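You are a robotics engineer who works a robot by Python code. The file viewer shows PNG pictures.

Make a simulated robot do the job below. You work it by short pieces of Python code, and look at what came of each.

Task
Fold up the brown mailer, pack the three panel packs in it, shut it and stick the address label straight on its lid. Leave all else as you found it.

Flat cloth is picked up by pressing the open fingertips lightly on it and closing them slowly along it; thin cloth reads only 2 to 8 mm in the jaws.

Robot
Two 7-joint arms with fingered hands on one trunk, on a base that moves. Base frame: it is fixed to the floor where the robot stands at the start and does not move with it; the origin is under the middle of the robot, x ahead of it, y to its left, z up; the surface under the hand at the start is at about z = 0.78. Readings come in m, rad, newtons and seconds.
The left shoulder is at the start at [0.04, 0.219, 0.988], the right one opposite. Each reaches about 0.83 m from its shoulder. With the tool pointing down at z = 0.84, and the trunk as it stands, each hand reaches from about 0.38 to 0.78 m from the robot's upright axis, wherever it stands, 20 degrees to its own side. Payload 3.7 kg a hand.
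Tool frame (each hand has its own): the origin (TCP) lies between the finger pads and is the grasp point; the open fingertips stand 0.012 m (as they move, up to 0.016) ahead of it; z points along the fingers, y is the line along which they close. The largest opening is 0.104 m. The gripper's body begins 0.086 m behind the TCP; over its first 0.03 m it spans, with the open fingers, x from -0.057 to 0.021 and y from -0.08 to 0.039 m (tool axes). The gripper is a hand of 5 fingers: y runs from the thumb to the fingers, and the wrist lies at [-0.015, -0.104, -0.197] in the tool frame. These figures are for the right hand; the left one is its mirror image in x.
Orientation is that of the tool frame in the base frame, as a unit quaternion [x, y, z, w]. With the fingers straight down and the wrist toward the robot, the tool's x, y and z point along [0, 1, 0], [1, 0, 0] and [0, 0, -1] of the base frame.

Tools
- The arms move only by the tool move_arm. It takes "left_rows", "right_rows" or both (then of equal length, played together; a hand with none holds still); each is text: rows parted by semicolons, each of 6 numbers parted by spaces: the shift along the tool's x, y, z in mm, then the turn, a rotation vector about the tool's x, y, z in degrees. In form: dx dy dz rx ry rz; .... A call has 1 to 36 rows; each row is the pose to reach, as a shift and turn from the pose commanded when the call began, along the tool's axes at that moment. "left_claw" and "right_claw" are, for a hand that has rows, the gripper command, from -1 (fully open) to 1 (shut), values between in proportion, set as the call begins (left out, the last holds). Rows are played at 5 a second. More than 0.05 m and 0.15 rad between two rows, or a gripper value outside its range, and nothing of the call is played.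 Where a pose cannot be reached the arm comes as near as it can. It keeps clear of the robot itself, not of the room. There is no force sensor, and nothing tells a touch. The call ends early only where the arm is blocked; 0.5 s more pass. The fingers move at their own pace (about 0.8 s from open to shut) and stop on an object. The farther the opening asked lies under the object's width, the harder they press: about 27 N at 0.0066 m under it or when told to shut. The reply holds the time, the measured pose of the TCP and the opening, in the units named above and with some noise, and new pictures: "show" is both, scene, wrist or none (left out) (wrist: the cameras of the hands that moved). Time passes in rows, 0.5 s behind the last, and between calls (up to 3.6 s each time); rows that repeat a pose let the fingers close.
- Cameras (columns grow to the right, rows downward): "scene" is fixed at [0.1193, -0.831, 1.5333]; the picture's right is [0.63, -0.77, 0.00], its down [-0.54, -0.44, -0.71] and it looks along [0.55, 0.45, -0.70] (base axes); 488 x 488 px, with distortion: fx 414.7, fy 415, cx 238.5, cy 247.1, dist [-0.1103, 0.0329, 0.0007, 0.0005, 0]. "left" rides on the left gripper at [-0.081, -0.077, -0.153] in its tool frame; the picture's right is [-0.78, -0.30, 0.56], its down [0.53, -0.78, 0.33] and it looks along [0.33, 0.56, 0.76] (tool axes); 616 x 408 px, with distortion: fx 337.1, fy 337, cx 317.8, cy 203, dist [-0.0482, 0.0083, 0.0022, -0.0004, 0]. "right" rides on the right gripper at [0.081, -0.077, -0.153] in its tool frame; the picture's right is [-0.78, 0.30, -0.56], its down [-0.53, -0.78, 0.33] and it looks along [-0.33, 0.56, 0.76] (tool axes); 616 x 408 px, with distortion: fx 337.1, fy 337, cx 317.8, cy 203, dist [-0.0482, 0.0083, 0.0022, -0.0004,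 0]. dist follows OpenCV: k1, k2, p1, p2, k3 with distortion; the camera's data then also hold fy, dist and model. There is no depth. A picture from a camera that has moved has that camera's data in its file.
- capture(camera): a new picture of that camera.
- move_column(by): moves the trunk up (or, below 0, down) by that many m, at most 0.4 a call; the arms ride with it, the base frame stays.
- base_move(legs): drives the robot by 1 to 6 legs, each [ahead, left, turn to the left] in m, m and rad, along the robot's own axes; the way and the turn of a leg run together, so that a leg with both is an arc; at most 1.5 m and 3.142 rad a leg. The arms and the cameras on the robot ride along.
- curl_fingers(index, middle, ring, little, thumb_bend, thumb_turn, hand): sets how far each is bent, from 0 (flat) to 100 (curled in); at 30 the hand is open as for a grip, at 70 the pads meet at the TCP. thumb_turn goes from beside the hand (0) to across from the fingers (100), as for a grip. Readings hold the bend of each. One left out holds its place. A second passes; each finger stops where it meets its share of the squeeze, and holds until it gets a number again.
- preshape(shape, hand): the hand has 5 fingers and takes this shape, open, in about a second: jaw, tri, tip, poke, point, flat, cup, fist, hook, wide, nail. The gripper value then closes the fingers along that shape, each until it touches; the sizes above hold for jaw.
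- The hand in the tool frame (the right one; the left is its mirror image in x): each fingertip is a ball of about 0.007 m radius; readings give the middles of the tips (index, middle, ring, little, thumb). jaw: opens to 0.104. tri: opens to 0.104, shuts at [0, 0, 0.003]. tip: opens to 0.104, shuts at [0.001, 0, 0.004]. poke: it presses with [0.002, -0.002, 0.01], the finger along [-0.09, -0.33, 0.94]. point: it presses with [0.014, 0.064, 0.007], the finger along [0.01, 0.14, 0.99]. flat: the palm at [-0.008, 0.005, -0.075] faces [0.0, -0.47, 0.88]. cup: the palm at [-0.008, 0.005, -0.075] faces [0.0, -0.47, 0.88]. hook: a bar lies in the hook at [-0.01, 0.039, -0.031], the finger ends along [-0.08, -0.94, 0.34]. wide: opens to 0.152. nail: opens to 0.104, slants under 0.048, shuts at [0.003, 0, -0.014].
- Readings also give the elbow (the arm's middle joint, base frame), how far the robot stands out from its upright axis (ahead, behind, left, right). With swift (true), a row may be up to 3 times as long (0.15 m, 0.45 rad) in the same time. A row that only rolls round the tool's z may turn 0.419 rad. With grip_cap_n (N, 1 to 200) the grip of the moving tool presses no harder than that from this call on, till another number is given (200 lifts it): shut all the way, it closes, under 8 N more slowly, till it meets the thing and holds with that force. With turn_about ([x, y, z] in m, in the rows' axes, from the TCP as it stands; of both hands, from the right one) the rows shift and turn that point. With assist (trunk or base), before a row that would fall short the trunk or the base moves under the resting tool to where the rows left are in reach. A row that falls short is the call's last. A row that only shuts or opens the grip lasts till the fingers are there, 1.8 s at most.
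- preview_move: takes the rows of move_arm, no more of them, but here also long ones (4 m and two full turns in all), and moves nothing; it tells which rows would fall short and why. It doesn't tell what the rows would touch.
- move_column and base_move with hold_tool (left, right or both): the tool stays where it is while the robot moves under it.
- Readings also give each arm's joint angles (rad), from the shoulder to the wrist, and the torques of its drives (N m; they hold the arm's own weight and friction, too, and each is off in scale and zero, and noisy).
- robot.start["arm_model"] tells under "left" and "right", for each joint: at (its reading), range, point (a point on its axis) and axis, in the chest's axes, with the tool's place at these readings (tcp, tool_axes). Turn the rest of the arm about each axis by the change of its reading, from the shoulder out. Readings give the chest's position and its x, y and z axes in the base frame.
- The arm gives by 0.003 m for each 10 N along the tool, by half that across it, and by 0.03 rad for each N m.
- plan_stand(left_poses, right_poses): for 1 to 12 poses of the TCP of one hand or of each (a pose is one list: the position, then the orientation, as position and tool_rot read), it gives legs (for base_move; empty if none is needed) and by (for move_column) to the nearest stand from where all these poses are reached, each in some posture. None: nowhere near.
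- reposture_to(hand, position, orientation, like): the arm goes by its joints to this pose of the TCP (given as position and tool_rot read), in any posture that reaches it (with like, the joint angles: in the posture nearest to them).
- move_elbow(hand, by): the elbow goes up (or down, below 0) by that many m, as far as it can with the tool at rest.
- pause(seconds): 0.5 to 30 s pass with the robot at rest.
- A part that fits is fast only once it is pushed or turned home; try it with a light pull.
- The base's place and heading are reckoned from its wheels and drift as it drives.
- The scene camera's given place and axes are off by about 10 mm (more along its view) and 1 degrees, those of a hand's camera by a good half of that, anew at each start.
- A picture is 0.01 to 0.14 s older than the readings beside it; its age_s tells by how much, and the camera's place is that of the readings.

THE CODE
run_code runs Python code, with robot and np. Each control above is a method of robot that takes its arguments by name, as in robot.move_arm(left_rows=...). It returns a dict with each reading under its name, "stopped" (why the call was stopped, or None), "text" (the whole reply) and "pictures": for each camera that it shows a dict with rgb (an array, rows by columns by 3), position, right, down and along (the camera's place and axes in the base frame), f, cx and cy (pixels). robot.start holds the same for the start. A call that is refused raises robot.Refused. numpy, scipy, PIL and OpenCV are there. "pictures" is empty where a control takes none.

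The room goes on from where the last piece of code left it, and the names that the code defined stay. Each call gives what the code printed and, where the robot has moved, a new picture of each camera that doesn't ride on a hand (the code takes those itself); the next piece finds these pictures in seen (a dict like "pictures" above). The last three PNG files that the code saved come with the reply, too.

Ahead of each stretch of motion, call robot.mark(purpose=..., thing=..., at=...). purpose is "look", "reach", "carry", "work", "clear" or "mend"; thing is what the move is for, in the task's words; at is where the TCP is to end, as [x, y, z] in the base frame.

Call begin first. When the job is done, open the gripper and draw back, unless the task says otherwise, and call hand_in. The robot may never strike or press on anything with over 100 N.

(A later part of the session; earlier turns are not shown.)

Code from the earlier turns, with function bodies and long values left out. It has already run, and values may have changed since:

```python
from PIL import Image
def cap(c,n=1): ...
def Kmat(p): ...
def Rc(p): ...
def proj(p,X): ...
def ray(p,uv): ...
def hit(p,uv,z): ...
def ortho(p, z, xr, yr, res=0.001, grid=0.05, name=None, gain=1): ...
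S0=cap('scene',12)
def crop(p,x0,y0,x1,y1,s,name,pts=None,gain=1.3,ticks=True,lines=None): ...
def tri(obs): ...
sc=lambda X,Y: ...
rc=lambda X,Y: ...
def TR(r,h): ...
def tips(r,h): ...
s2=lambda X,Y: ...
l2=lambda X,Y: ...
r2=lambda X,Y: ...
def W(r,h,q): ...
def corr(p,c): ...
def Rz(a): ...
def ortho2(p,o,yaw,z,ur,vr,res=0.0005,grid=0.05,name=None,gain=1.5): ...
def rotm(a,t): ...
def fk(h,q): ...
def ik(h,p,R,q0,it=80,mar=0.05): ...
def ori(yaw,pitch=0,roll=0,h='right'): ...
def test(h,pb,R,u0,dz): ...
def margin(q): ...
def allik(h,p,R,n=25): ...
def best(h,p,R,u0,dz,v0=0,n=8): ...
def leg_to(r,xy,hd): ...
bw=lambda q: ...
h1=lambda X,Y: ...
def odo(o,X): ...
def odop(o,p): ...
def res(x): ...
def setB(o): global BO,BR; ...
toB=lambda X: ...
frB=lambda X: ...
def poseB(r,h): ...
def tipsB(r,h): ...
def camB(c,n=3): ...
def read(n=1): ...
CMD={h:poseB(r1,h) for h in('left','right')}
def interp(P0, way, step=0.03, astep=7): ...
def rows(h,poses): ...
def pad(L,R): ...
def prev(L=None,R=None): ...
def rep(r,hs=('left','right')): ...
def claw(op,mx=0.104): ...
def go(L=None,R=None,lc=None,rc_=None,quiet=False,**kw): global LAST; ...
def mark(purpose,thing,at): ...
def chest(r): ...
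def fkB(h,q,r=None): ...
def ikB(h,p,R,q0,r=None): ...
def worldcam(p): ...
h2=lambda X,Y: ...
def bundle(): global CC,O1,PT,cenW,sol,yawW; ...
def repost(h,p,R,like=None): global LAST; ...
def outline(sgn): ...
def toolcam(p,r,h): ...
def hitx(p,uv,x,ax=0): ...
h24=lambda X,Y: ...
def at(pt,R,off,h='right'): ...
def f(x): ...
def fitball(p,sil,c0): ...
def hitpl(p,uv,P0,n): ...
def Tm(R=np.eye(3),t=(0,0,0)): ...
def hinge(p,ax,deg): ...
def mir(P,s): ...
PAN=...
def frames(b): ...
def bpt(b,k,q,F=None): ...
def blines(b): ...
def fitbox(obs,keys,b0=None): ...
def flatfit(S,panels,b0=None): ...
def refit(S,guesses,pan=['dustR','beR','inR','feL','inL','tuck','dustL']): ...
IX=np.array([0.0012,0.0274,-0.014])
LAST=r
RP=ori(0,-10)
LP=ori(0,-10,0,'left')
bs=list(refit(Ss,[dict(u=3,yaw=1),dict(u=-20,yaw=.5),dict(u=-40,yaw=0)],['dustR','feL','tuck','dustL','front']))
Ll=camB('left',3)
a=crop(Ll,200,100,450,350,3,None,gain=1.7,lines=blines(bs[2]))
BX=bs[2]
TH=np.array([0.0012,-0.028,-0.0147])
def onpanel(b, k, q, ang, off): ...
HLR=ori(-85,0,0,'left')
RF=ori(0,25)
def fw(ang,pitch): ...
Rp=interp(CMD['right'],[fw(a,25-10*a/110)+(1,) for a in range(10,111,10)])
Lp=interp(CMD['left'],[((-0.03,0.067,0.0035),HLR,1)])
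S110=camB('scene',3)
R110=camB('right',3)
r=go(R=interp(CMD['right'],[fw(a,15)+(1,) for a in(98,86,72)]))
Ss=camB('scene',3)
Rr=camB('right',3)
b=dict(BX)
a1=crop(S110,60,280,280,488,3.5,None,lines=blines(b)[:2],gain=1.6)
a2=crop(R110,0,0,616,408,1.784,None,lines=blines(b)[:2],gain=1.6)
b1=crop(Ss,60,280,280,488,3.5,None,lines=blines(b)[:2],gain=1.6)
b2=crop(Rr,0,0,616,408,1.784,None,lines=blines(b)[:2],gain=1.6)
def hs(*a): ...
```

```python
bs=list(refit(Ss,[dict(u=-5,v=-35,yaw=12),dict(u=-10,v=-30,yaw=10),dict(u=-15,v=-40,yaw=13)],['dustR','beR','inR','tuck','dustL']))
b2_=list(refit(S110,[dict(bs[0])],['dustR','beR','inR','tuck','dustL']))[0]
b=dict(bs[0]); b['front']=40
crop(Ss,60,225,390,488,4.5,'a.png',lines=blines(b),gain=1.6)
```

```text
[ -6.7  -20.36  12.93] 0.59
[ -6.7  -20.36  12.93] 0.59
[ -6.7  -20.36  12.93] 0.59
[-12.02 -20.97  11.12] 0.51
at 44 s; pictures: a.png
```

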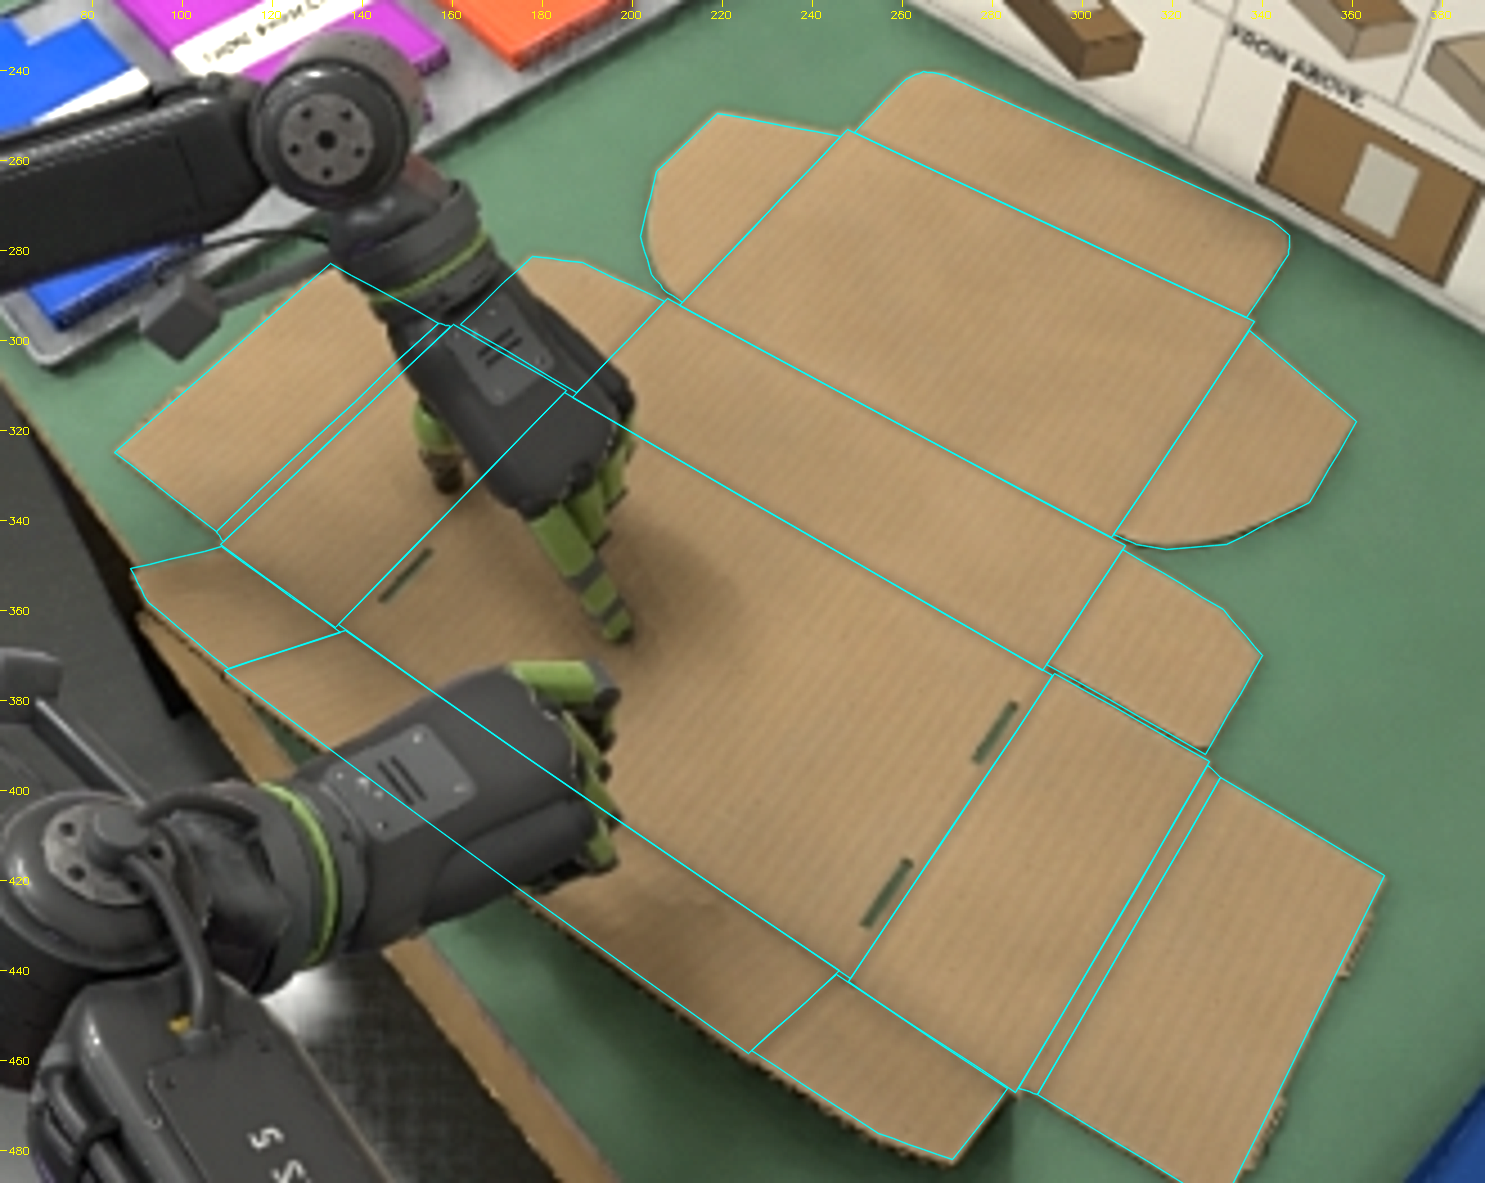

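```python
BX=bs[0]
o=fitbox([(R110,'front',(-158.5,11,-1.5),(280.3,267.9))],['front'],dict(b2_,front=80))
BX=fitbox([(Rr,'front',(-158.5,11,-1.5),(281.4,288.7)),(Ss,'feR',(-141,-212,-1.5),(60+953/4.5-.5,225+1164/4.5-.5)),(Ss,'feL',(-141,212,-1.5),(60+131/4.5-.5,225+583/4.5-.5))],['front'],dict(BX,front=40))
a=crop(R110,0,0,616,408,1.5,None,lines=blines(o)[:2],gain=1.6); b=crop(Rr,0,0,616,408,1.5,None,lines=blines(BX)[:2],gain=1.6)
Image.fromarray(hs(a,b)).save('a.png'); rep(LAST); print(LAST['left_bend'],LAST['left_fingertips'])
```

```text
{'front': np.float64(80.2)} res [-2.3, -0.2]
{'front': np.float64(40.2)} res [-1.9, -0.3, -0.5, -0.4, -0.3, -2.7]
left p [-30.5  67.6   6.4] err [-0.5  0.6  2.9] [ 0.3 -0.3 -0.1] open 0.0872 q [ 1.11  0.32 -0.9   1.07  1.44 -1.38 -0.95] elb [-282.  308.  161.]
   tips [[-25.1, 8.8, 4.4], [-21.6, 72.5, 53.5], [-6.0, 77.0, 61.7], [5.8, 78.4, 67.0], [-34.9, 124.3, 5.4]] tq [14.   0.9  1.6  2.6  0.6 -0.2 -0. ]
right p [-123.2  -61.8   53.2] err [-1.6 -0.5  0. ] [-0.1  0.  -0.2] open 0.0404 q [ 1.33  0.56 -1.55  2.13  0.43 -1.58  1.55] elb [-300. -365.  215.]
   tips [[-100.1, -60.5, 72.5], [-139.2, -70.6, 99.1], [-143.9, -86.6, 104.2], [-147.3, -98.0, 110.6], [-154.7, -59.8, 60.1]] tq [13.6 -0.6  6.1  0.9 -0.9  0.1 -0. ]
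[30.0, 93.0, 95.0, 96.0, 38.0, 98.0] [[0.0003, 0.0591, 0.0018], [0.0096, -0.0043, -0.047], [0.0256, -0.0075, -0.0551], [0.0375, -0.0079, -0.0603], [0.0005, -0.0568, 0.0013]]
at 44 s; pictures: a.png
```

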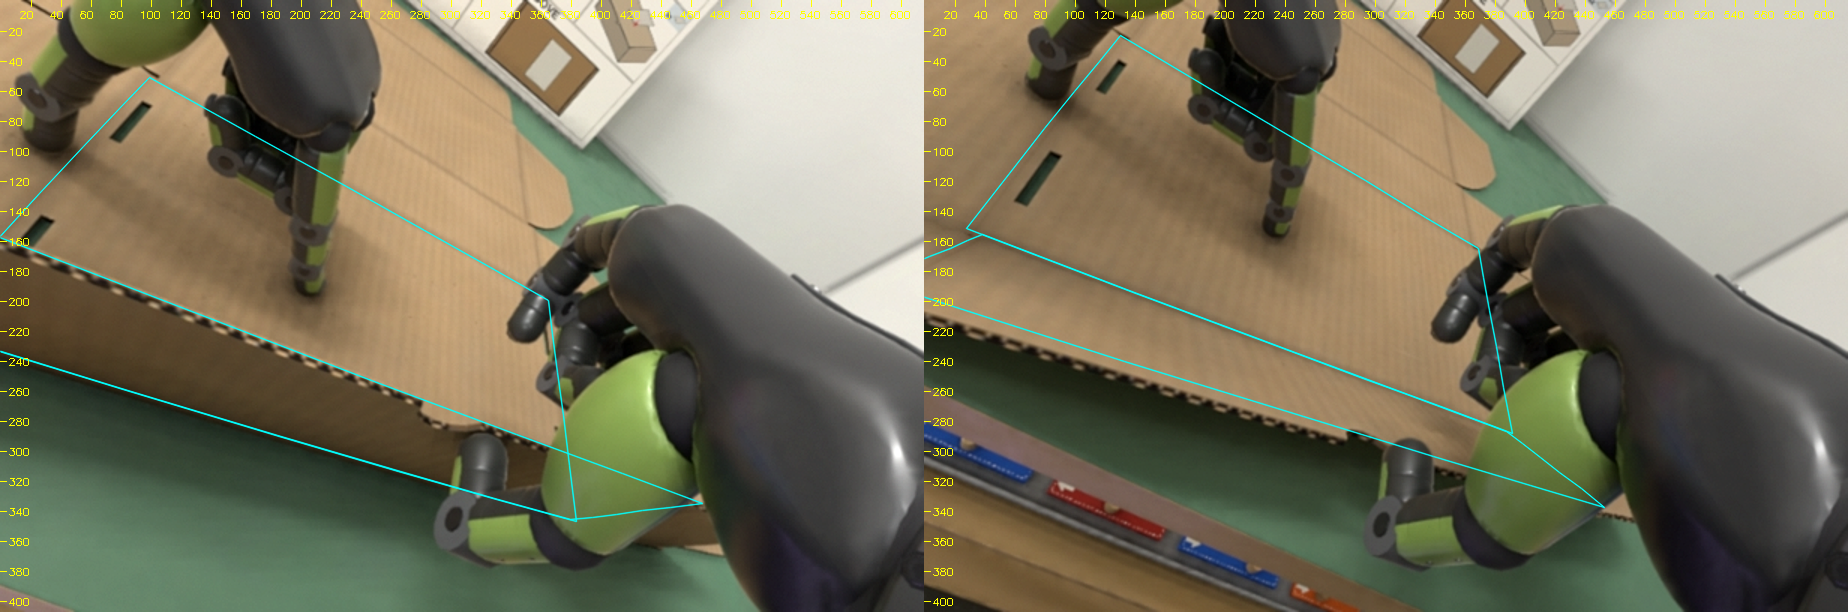

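```python
def bp(q,b=None): return bpt(b or BX,'base',q)[0]
yb=BX['yaw']
def fw(ang,pitch,rho=66,off=-10): return at(onpanel(BX,'front',(-80.5-rho,-62),ang,off),ori(yb,pitch),TH)
mark('work','brown mailer front wall',fw(100,15)[0])
HLR=ori(-90+yb,0,0,'left')
Lp=interp(CMD['left'],[(CMD['left'][0]+[0,0,0.012],HLR,1),(bp((-3,54,15)),HLR,2),(bp((-3,54,0.5)),HLR,3)])
Rp=interp(CMD['right'],[at(bp((-158,-62,52)),ori(yb,22),TH)+(2,),at(bp((-156,-62,36)),ori(yb,22),TH)+(2,),fw(38,22)+(2,)])
Rp+=interp(Rp[-1],[fw(a,22-7*(a-40)/60,66+(2 if a<70 else 2-(a-70)/6))+(1,) for a in range(48,105,8)])
r=go(L=Lp,R=Rp); print(r['left_fingertips'],r['left_bend'])
Ss=camB('scene',3); b=list(refit(Ss,[{}],['dustR','beR','inR','tuck','dustL']))[0]; b['front']=100
Rr=camB('right',3); crop(Rr,0,0,616,408,1.5,'a.png',lines=blines(b)[:2],gain=1.6)
```

```text
left p [-19.3  31.5   5. ] err [ 2.4 -0.1  4.5] [ 0.2 -0.3  0. ] open 0.092 q [ 1.12  0.27 -0.94  1.07  1.38 -1.27 -0.76] elb [-278.  290.  161.]
   tips [[-5.7, -26.0, 3.1], [-11.1, 37.7, 52.1], [3.7, 44.4, 60.3], [15.2, 47.5, 65.6], [-31.3, 91.0, 4.0]] tq [12.8 -1.   1.1  2.6  0.7 -0.2 -0.2]
right p [-35.7 -91.6  57.2] err [0.1 0.3 1.5] [-0.  -0.2 -0.1] open 0.041 q [ 1.42  0.68 -1.59  1.85  0.61 -1.04  1.21] elb [-312. -402.  246.]
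   tips [[-13.3, -85.2, 76.4], [-49.1, -103.8, 103.2], [-50.0, -120.4, 108.3], [-50.7, -132.3, 114.7], [-65.9, -96.2, 65.1]] tq [15.4 -0.6  7.   0.5 -1.2  0.8  0.2]
[[0.0003, 0.0591, 0.0018], [0.0096, -0.0043, -0.047], [0.0256, -0.0075, -0.0551], [0.0375, -0.0079, -0.0603], [0.0016, -0.0606, 0.0012]] [30.0, 93.0, 95.0, 96.0, 34.0, 98.0]
[ -0.03 -19.12  14.95] 0.64
at 48 s; pictures: scene, a.png
```

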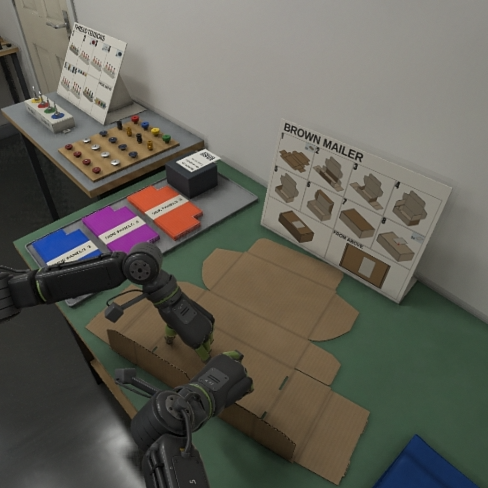

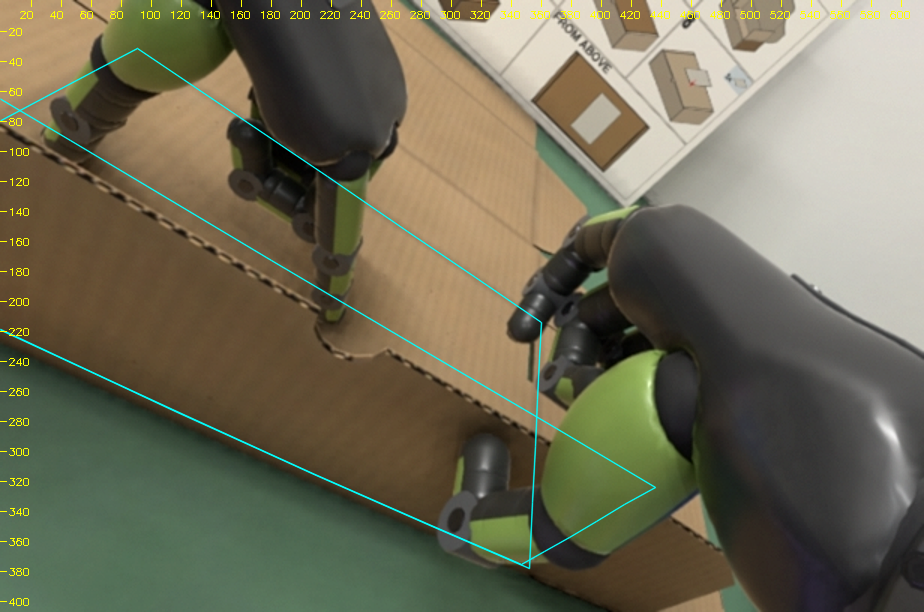

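```python
BX=dict(b); yb=BX['yaw']
mark('work','brown mailer front wall',fw(140,15,58)[0])
Rp=interp(CMD['right'],[fw(a,15,62-(a-100)/8)+(1,) for a in (102,112,122,131,140)])
r=go(R=Rp); rep(r,['left'])
S140=camB('scene',2); R140=camB('right',2)
b140=list(refit(S140,[{}],['dustR','beR','inR','tuck','dustL']))[0]
r=go(R=interp(CMD['right'],[fw(a,15,60)+(1,) for a in (124,108,92,76)]))
Ss=camB('scene',3); b=list(refit(Ss,[{}],['dustR','beR','inR','tuck','dustL']))[0]; b['front']=90; b140['front']=140
a1=crop(S140,80,290,330,488,3.6,None,lines=[blines(b140)[i] for i in(1,5,11)],gain=1.6); a2=crop(Ss,80,290,330,488,3.6,None,lines=[blines(b)[i] for i in(1,5,11)],gain=1.6)
Image.fromarray(hs(a1,a2)).save('a.png')
d=np.abs(Ss['rgb'].astype(float)-S0['rgb'])[130:230,300:440].mean(); print('sign diff',d)
```

```text
right p [  3.1 -82.6  40.6] err [-1.2  0.8  3.3] [ 0.1 -0.   0.2] open 0.0408 q [ 1.4   0.6  -1.59  1.66  0.63 -0.91  1.11] elb [-300. -380.  240.]
   tips [[25.0, -75.3, 59.9], [-10.1, -95.5, 86.4], [-10.3, -112.2, 91.5], [-10.6, -124.1, 97.8], [-27.5, -87.7, 47.6]] tq [15.5  1.1  6.8 -1.  -1.1  0.5  0. ]
left p [-21.8  30.9   5.9] err [-0.1 -0.7  5.4] [-0.5 -0.6 -0.2] open 0.0892 q [ 1.12  0.27 -0.94  1.08  1.38 -1.27 -0.77] elb [-278.  290.  161.]
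   tips [[-10.7, -23.4, 3.6], [-13.8, 37.6, 53.0], [1.0, 44.3, 61.2], [12.5, 47.4, 66.4], [-35.6, 88.1, 4.4]] tq [11.6  1.6  0.8  2.   0.2 -0.5 -0.2]
[ -0.03 -19.14  14.96] 0.75
right p [-56.5 -99.7  49.1] err [-1.5 -0.5  0.3] [ 0.2  0.1 -0.1] open 0.0405 q [ 1.4   0.74 -1.59  1.94  0.58 -1.03  1.21] elb [-329. -419.  241.]
   tips [[-34.5, -92.6, 68.4], [-69.7, -112.7, 94.9], [-70.0, -129.4, 100.0], [-70.3, -141.3, 106.3], [-87.1, -105.7, 56.7]] tq [14.9 -0.   6.6  0.3 -0.7  0.4  0. ]
[ -0.02 -19.14  14.97] 0.64
sign diff 2.013642857142857
at 51 s; pictures: scene, a.png
```

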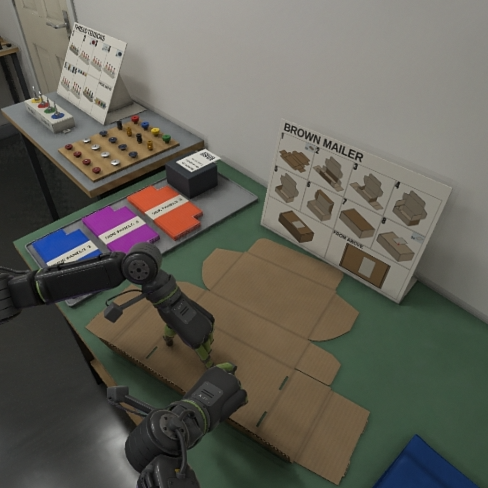

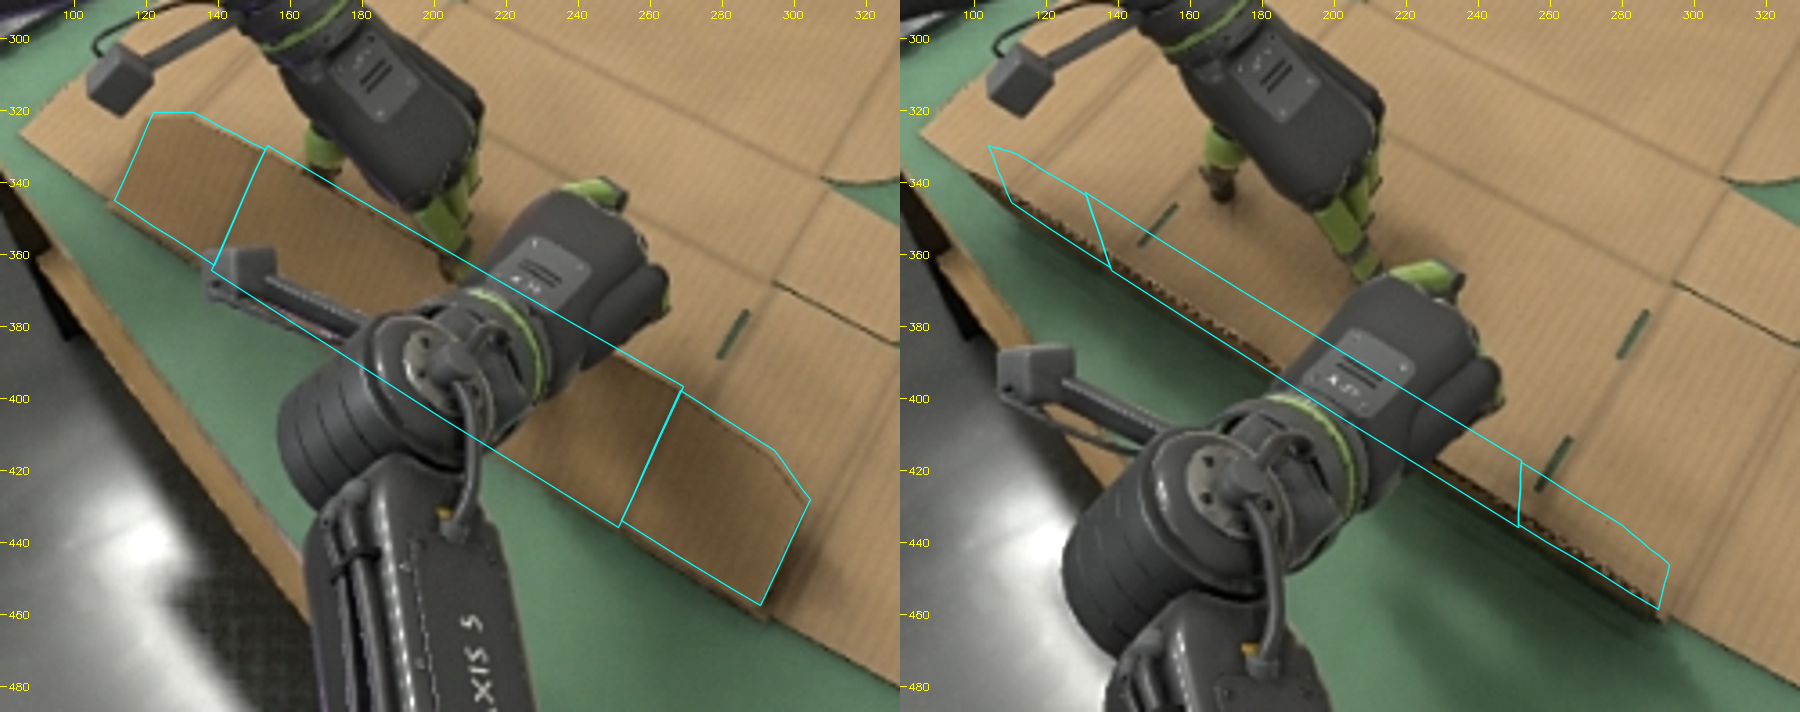

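```python
BX=dict(b); BX['front']=75
Rr=camB('right',3); Ll=camB('left',3)
a=crop(Rr,0,0,616,408,1.5,None,lines=blines(BX)[:2],gain=1.6); c=crop(Ll,0,0,616,408,1.5,None,lines=blines(BX)[:2],gain=1.6,pts=tipsB(LAST,'right'))
Image.fromarray(hs(c,a)).save('a.png')
a=crop(R140,0,0,616,408,1.5,None,lines=blines(b140)[:2],gain=1.6); Image.fromarray(a).save('b.png')
```

```text
at 54 s; pictures: a.png, b.png
```

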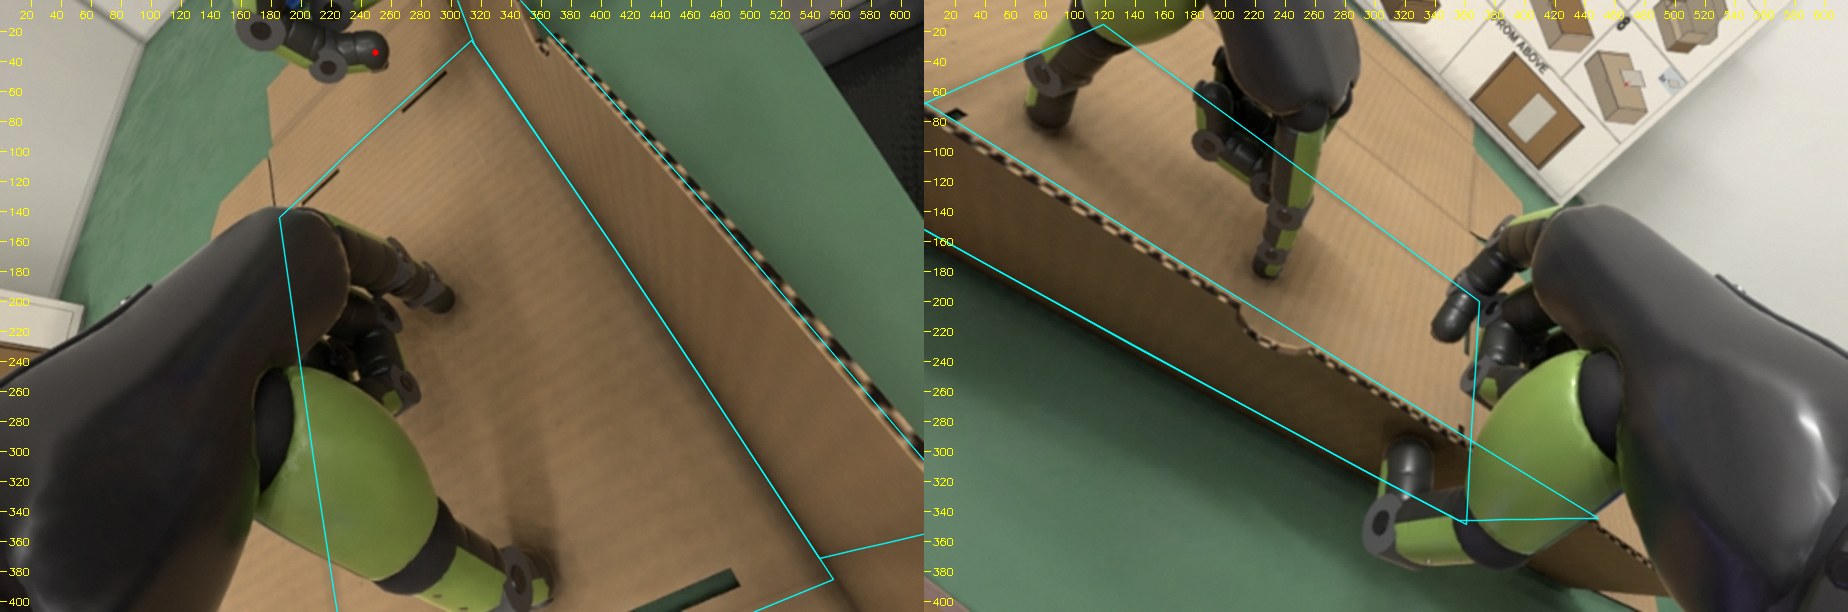

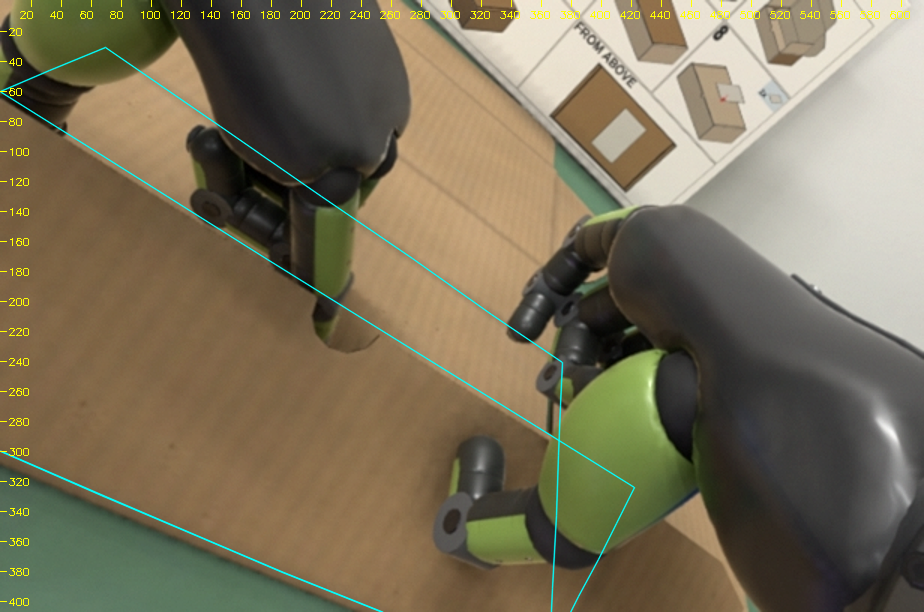

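```python
mark('clear','brown mailer front wall',fw(50,15,62)[0])
r=go(R=interp(CMD['right'],[fw(a,15,62)+(1,) for a in (63,50)]))
Ss=camB('scene',3); Rr=camB('right',3); Ll=camB('left',3)
def multi(b,k,angs,idx): 
    out=[]
    for a in angs:
        bb=dict(b); bb[k]=a; out+=[blines(bb)[i] for i in idx]
    return out
IDX={k:i for i,k in enumerate(PAN)}
a=crop(Rr,0,0,616,408,1.5,None,lines=multi(BX,'front',[50,60,70],[1]),gain=1.6); c=crop(Ll,0,0,616,408,1.5,None,lines=multi(BX,'front',[50,60,70],[1]),gain=1.6)
Image.fromarray(hs(c,a)).save('a.png')
```

```text
right p [ -77.  -105.9   32.8] err [ 0.6 -0.6 -1.3] [0.2 0.1 0.1] open 0.0404 q [ 1.38  0.78 -1.62  2.01  0.51 -1.03  1.27] elb [-337. -428.  238.]
   tips [[-55.0, -98.7, 52.1], [-90.1, -118.9, 78.6], [-90.3, -135.6, 83.7], [-90.6, -147.5, 90.0], [-107.6, -112.0, 40.4]] tq [13.4  0.3  6.4  0.9 -0.8  0.3  0. ]
at 56 s; pictures: scene, a.png
```

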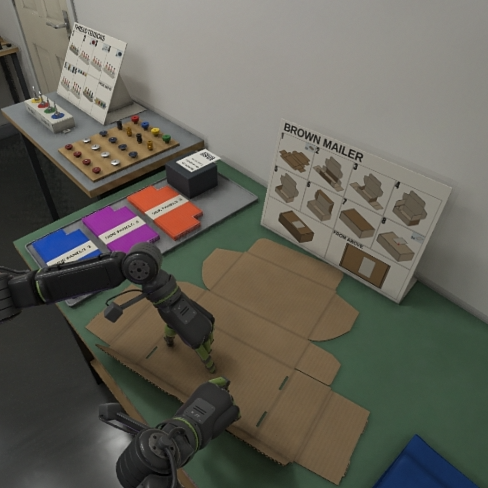

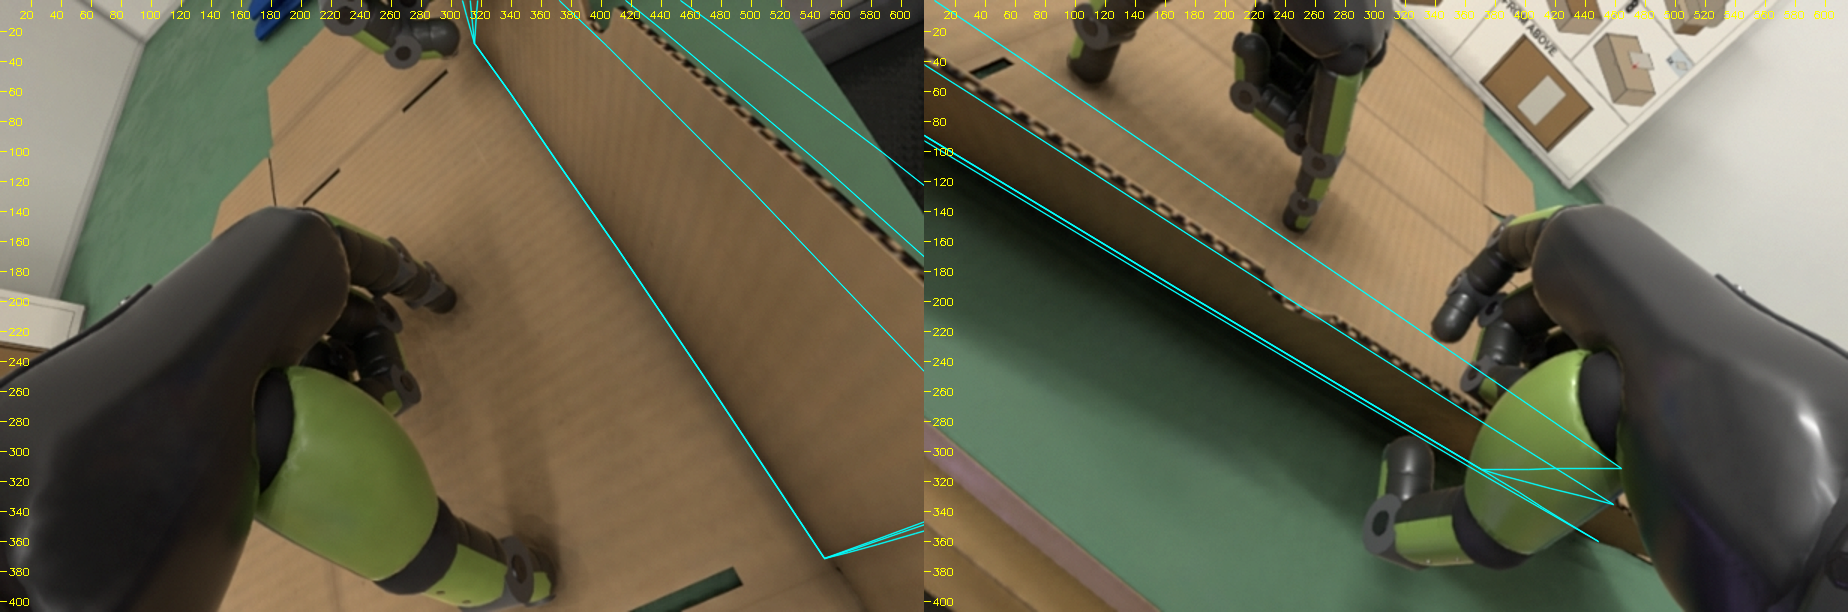

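```python
BX['front']=63
mark('work','brown mailer front wall',fw(156,15,62)[0])
HLR=ori(-90+yb,0,0,'left')
Lp=interp(CMD['left'],[(CMD['left'][0]+[0,0,0.012],HLR,1),(bp((18,54,13)),HLR,1),(bp((18,54,0.5)),HLR,2)])
Rp=interp(CMD['right'],[fw(60,15,64)+(2,),fw(72,15,66)+(2,)]+[fw(a,15,66-(a-72)/20)+(1,) for a in (86,100,114,128,140,149,156)])
r=go(L=Lp,R=Rp); print(r['right_fingertips'][4])
Rr=camB('right',2); Ss=camB('scene',2); b=list(refit(Ss,[{}],['dustR','beR','inR','tuck','dustL']))[0]
crop(Rr,0,0,616,408,1.3,'a.png',lines=multi(b,'front',[156],[1]),gain=1.6)
```

```text
left p [ 3.3 39.   5.3] err [-0.1  1.3  4.8] [ 0.3 -0.3  0.2] open 0.0959 q [ 1.17  0.22 -0.92  0.92  1.38 -1.26 -0.82] elb [-271.  278.  170.]
   tips [[18.7, -17.9, 3.7], [11.2, 45.4, 52.4], [25.8, 52.7, 60.6], [37.2, 56.1, 65.9], [-11.0, 96.5, 4.6]] tq [13.6 -1.6  0.7  2.7  0.6 -0.1 -0.1]
right p [ 17.9 -79.1  35.5] err [-1.   0.4  8.2] [0.2 0.1 0.1] open 0.0402 q [ 1.41  0.56 -1.61  1.57  0.65 -0.87  1.1 ] elb [-294. -371.  239.]
   tips [[39.9, -71.9, 54.8], [4.9, -92.1, 81.3], [4.6, -108.8, 86.4], [4.3, -120.7, 92.7], [-10.3, -86.6, 44.2]] tq [11.1 -0.3  3.2 -1.1 -0.4  0.2  0.1]
[0.0001, -0.026, -0.0159]
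[  7.14 -18.62  17.25] 0.81
at 59 s; pictures: scene, a.png
```

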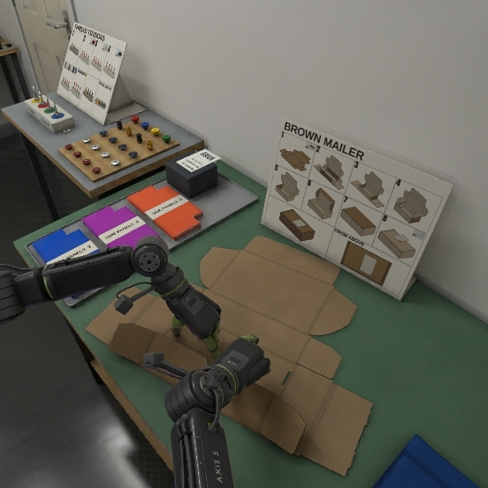

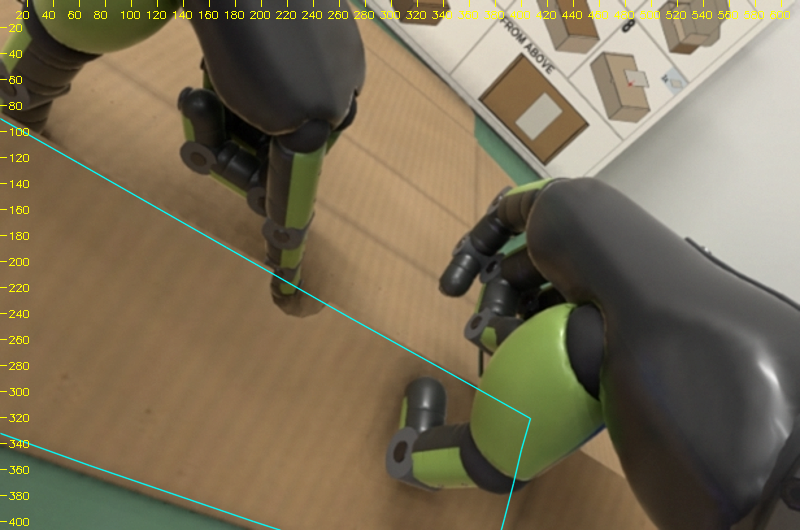

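```python
BX.update(u=b['u'],v=b['v'],yaw=b['yaw']); yb=BX['yaw']
Smax=Ss
mark('clear','brown mailer front wall',fw(56,15,64)[0])
r=go(R=interp(CMD['right'],[fw(a,15,62)+(1,) for a in (135,115,95,75,56)]))
Ss=camB('scene',4); Rr=camB('right',3); Ll=camB('left',3); b=list(refit(Ss,[{}],['dustR','beR','inR','tuck','dustL']))[0]
BX.update(u=b['u'],v=b['v'],yaw=b['yaw'])
c=crop(Ll,0,0,616,408,1.3,None,lines=multi(BX,'front',[60,70],[1]),gain=1.6)
a=crop(Smax,230,390,330,480,5.5,None,lines=multi(BX,'front',[135,145],[IDX['feR']]),gain=1.6)
e=crop(Ss,370,270,430,320,6,None); f=crop(S0,370,270,430,320,6,None)
Image.fromarray(hs(c,a,np.vstack([e,f]))).save('a.png')
```

```text
right p [ -62.6 -106.5   40.3] err [-0.  -0.1  1.5] [ 0.2 -0.1  0.1] open 0.0407 q [ 1.37  0.78 -1.6   1.95  0.55 -0.96  1.18] elb [-334. -427.  236.]
   tips [[-40.9, -98.5, 59.6], [-75.2, -120.0, 86.1], [-75.8, -137.4, 93.0], [-74.6, -148.6, 97.5], [-92.3, -115.1, 47.9]] tq [13.   0.2  6.   0.6 -0.6  0.4  0. ]
[  7.14 -18.62  17.24] 0.7
at 61 s; pictures: scene, a.png
```

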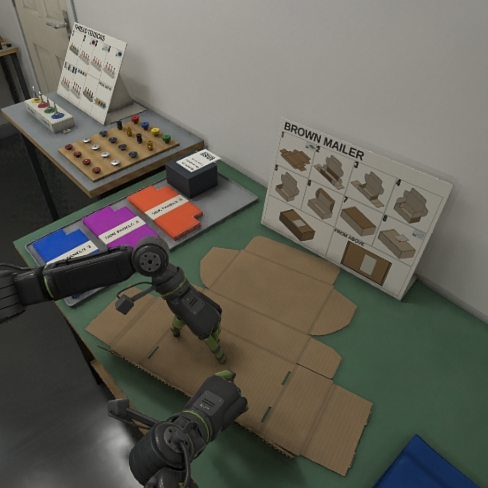

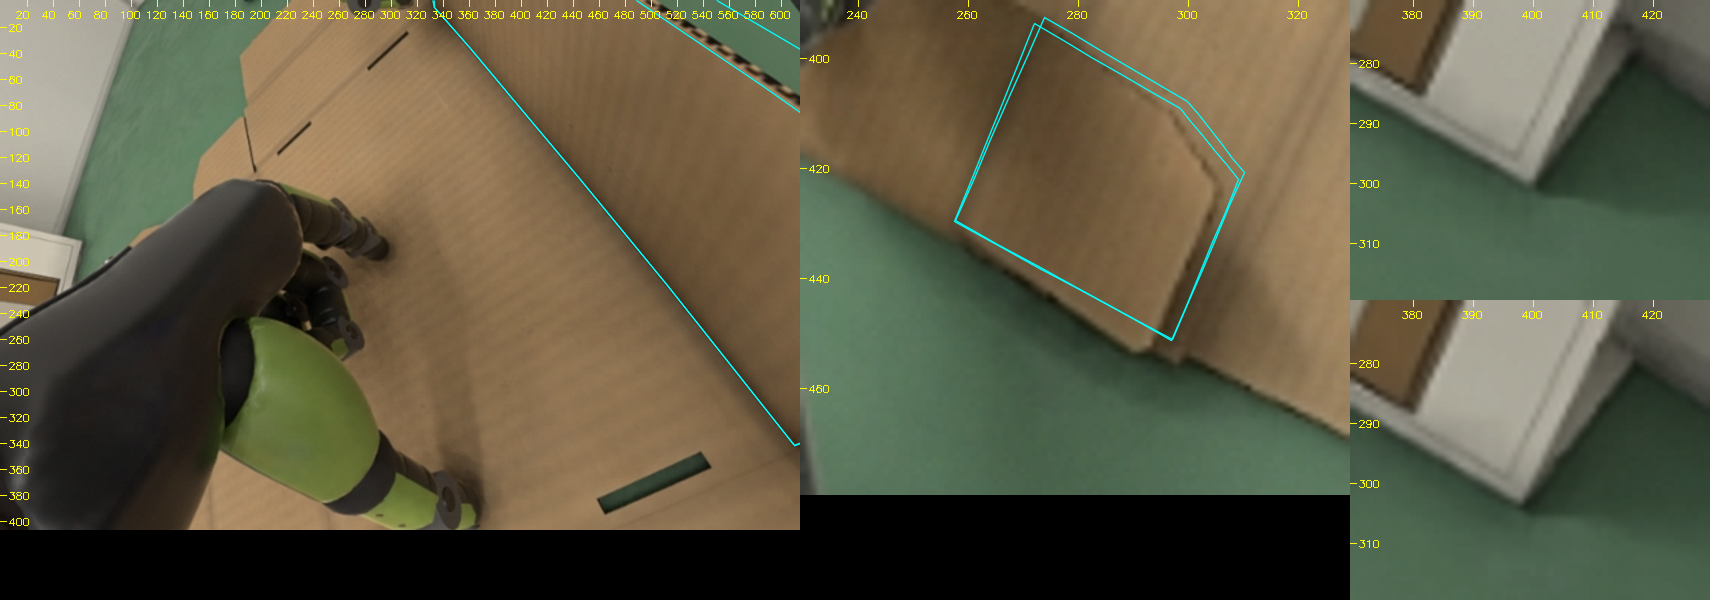

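```python
BX['front']=67.5; yb=BX['yaw']
RG_=ori(yb,22)
G=onpanel(BX,'front',(-80.5-54,-34),67.5,-1.5)
mark('reach','brown mailer front wall',G)
r=go(R=interp(CMD['right'],[(CMD['right'][0]+[-0.006,0,0.03],None,1),(G-RG_[:,2]*0.05,RG_,2)]),L=interp(CMD['left'],[(CMD['left'][0]+[0,0.003,0.02],None,1),(bp((30,90,55)),None,2)]),quiet=True)
r=robot.preshape(shape='jaw',hand='right'); LAST=r
LE=ori(-90+yb+15,25,0,'left')
Lp=interp(CMD['left'],[at((0.0,0.235,0.07),LE,TH,'left')+(5,)])
Rp=interp(CMD['right'],[(G,RG_,4)])
r=go(L=Lp,R=Rp,lc=claw(0.04),rc_=claw(0.045))
Rr=camB('right',2); crop(Rr,0,0,616,408,1.3,'a.png',lines=blines(BX)[:2],gain=1.6,pts=tipsB(r,'right'))
```

```text
left p [ 17.4 210.2  69.9] err [-0.5  1.3  1.4] [-0.1  0.  -0.1] open 0.0407 q [ 0.91  0.66 -0.55  1.21  1.67 -1.11 -0.91] elb [-350.  407.  138.]
   tips [[26.3, 194.3, 94.9], [12.9, 235.5, 110.7], [22.9, 248.8, 117.6], [30.6, 258.2, 122.8], [-0.0, 236.4, 72.2]] tq [15.5  6.1  3.2  4.7  1.   0.4 -0.1]
right p [-80.3 -80.7  49.4] err [0.4 0.8 0.1] [ 0.  -0.1 -0.1] open 0.0431 q [ 1.33  0.77 -1.6   2.08  0.33 -1.04  1.34] elb [-336. -426.  227.]
   tips [[-53.8, -65.7, 57.0], [-50.0, -83.2, 56.6], [-44.5, -99.3, 60.6], [-43.9, -115.0, 73.2], [-107.3, -88.9, 35.2]] tq [12.8 -0.1  6.2  1.  -0.9  0.4  0.1]
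at 65 s; pictures: scene, a.png
```

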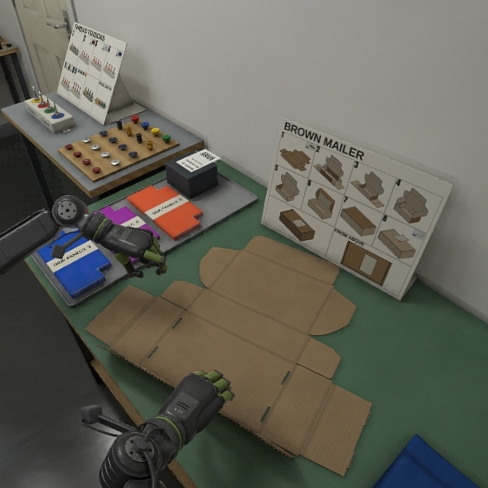

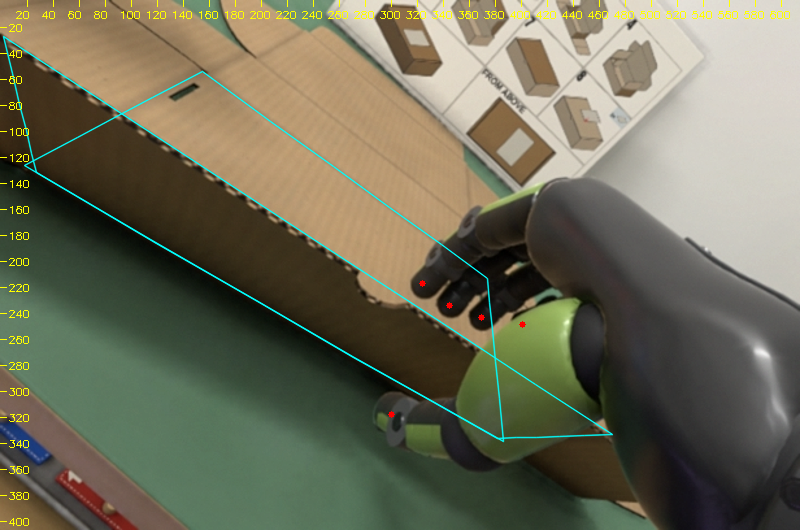

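```python
def apply(M,P): return (M[:3,:3]@P[0]+M[:3,3],M[:3,:3]@P[1])
def rollM(b,deg):
    # turn about the base's right edge (deg>0 lifts the left side) or left edge (deg<0)
    F=frames(b)['base']; return F@hinge((0,-139 if deg>0 else 139,-3),(1,0,0),deg)@np.linalg.inv(F)
mark('carry','brown mailer',G+[-0.065,0.009,0.008])
r=go(R=[CMD['right']]*2,rc_=1); print(r['right_fingertips'])
PG0=CMD['right']
sh=Tm(t=(-0.065,0.009,0)); BX['u']-=65; BX['v']+=9
PG=apply(sh,PG0); PGr=apply(rollM(BX,4.5),PG)
r=go(R=interp(PG0,[apply(Tm(t=(-0.008,0.001,0.003)),PG0)+(1,),PGr+(5,)])); print(r['right_fingertips'])
Ss=camB('scene',3); Ll=camB('left',3)
b=dict(BX,roll=4.5,z=10.9)
a=crop(Ss,50,225,370,488,3,None,lines=blines(b),gain=1.6); c=crop(Ll,0,0,616,408,1.4,None,lines=blines(b),gain=1.6)
Image.fromarray(hs(a,c)).save('a.png')
```

```text
right p [-81.9 -81.   48.7] err [-1.1  0.4 -0.6] [ 0.1 -0.   0.2] open 0.0006 q [ 1.33  0.77 -1.6   2.08  0.33 -1.04  1.34] elb [-336. -426.  227.]
   tips [[-79.6, -73.6, 47.4], [-74.8, -89.3, 48.2], [-70.6, -106.2, 48.5], [-70.3, -123.2, 61.4], [-89.0, -82.4, 43.4]] tq [13.6  0.9  6.4  1.2 -0.9  0.3  0.1]
[[0.0064, 0.0036, 0.0029], [-0.01, 0.0038, 0.0021], [-0.0274, 0.0029, 0.0014], [-0.0437, 0.0033, -0.0124], [0.0008, -0.0087, 0.0023]]
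right p [-144.2  -76.9   57.8] err [ 0.2 -0.2  0.5] [-0.3  0.   0.2] open 0.0001 q [ 1.27  0.85 -1.58  2.3   0.28 -1.15  1.44] elb [-357. -440.  218.]
   tips [[-141.5, -68.4, 56.1], [-137.6, -84.8, 55.9], [-133.9, -101.6, 56.4], [-136.0, -119.7, 66.2], [-150.9, -77.9, 53.3]] tq [12.   0.7  5.8  1.2 -0.8  0.3  0.1]
[[0.0071, 0.0039, 0.004], [-0.0096, 0.0032, 0.0026], [-0.0267, 0.0025, 0.0005], [-0.0426, -0.0003, -0.0125], [0.0007, -0.0079, 0.0018]]
at 69 s; pictures: scene, a.png
```

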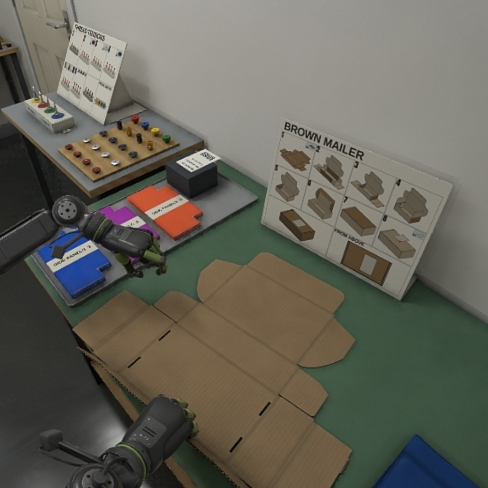

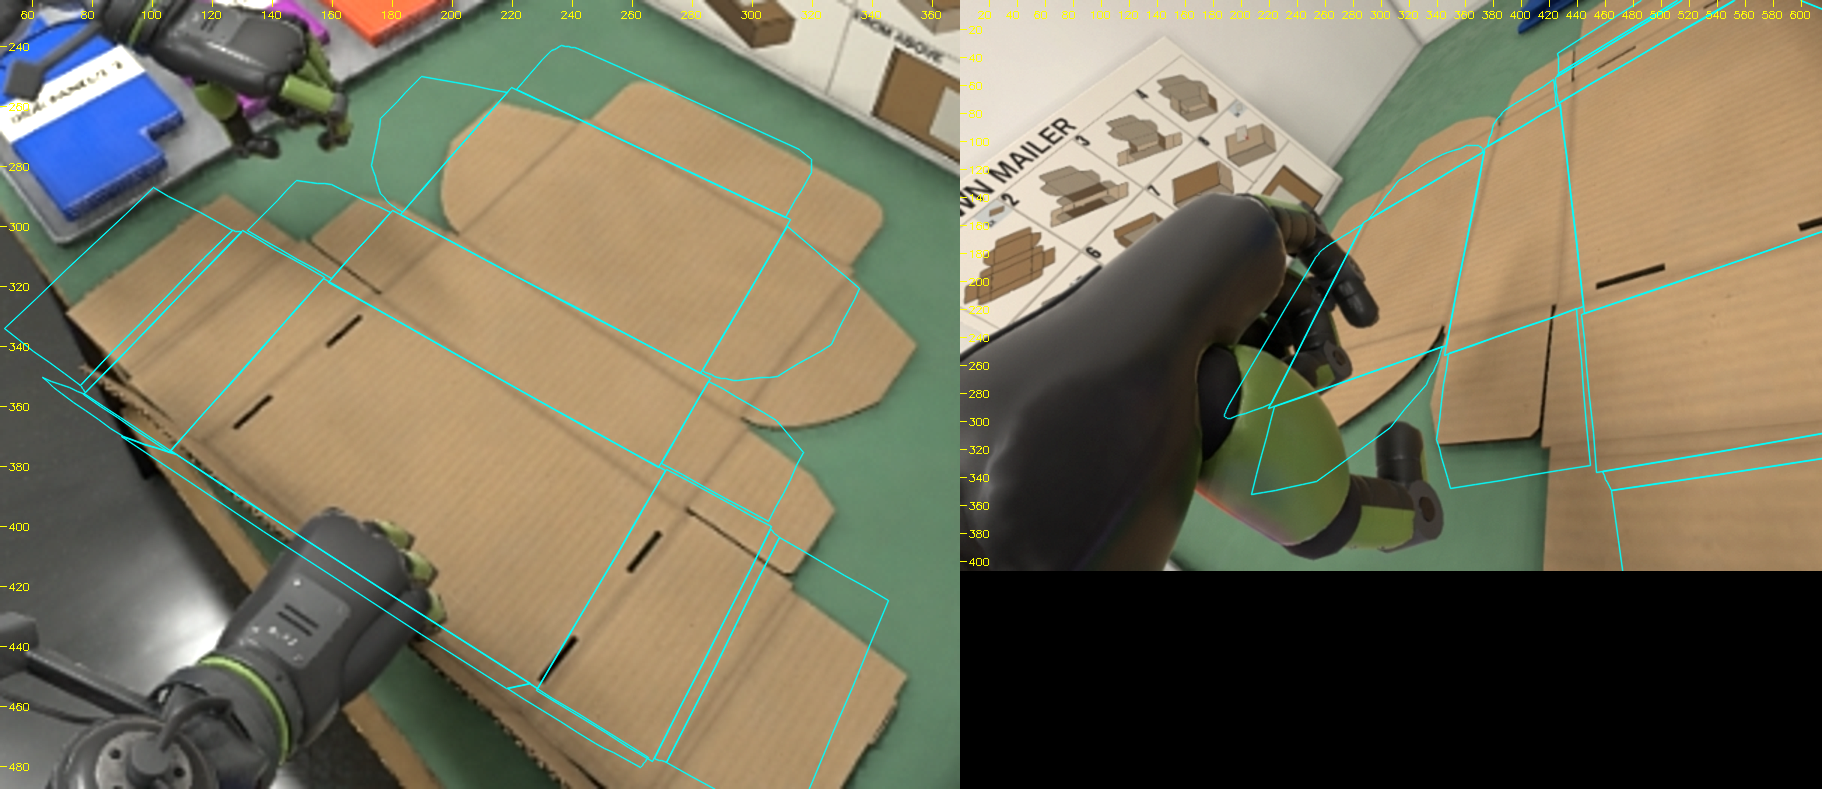

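```python
def cp(x0,y0,s,ox=0,oy=0): return lambda X,Y:(x0+(X-ox)/s-.5,y0+(Y-oy)/s-.5)
f=cp(50,225,3); g=cp(0,0,1.4,960)
ob=[(Ss,'base',q,f(*p)) for q,p in [((-60,131.3),(235,428)),((-26.3,131.3),(271,396)),((26.3,131.3),(327,346)),((60,131.3),(361,316)),((60,-131.3),(660,533)),((26.3,-131.3),(629,571)),((-26.3,-131.3),(575,637)),((-60,-131.3),(541,679)),((83.3,135.5),(380,293)),((83.3,-135),(686,509))]]
ob+=[(Ss,'dustL',(286,196),f(503,102)),(Ss,'dustR',(286,-196),f(917,345)),(Ss,'inR',(76,-298.5),f(907,676)),(Ss,'inL',(76,298.5),f(226,195)),(Ss,'inL',(-75.5,298.5),f(67,313)),(Ss,'beR',(141,-212),f(835,509))]
ob+=[(Ll,'base',(26.3,131.3),g(1664,267)),(Ll,'base',(60,131.3),g(1597,287)),(Ll,'base',(83.3,135.5),g(1553,305)),(Ll,'beL',(141,212),g(1438,445)),(Ll,'lid',(161,128),g(1443,326))]
b=fitbox(ob,['u','v','yaw','z','tilt','roll','back'],dict(BX,yaw=9))
print(bpt(b,'beL',[(85,212),(141,212)])*1000,bpt(b,'inL',[(-75,298),(75,298)])*1000,bpt(b,'base',[(-80,139),(-80,-139),(80,139),(80,-139)])*1000)
```

```text
{'u': np.float64(-51.9), 'v': np.float64(-25.2), 'yaw': np.float64(9.2), 'z': np.float64(2.4), 'tilt': np.float64(1.7), 'roll': np.float64(0.8), 'back': np.float64(1.4)} res [0.1, -0.1, 0.6, -0.5, 0.4, -0.2, 0.3, -0.2, 0.0, -0.8, -0.2, -0.2, 0.3, -0.4, -0.2, 0.3, 0.1, -0.2, -0.0, -0.5, -1.8, 0.1, 0.1, 0.6, 0.1, -0.9, 0.0, -1.2, 0.1, -0.7, 0.2, 0.3, 0.7, 0.7, -0.4, 0.3, 1.1, 0.0, 0.0, -0.8, 0.6, -0.9]
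[[ -1.90082631 197.70606401   2.81906863]
 [ 53.37768928 206.66236828   2.55387525]] [[-173.51572896  256.96412359    8.51016659]
 [ -25.51746619  280.99183802    4.13030882]] [[-153.03116579   99.22189254    6.56820486]
 [-108.58991338 -175.17863205    2.91756307]
 [   4.83364784  124.8514546     1.89635657]
 [  49.27490025 -149.54907      -1.75428522]]
at 69 s; pictures: none, as the robot has not moved
```

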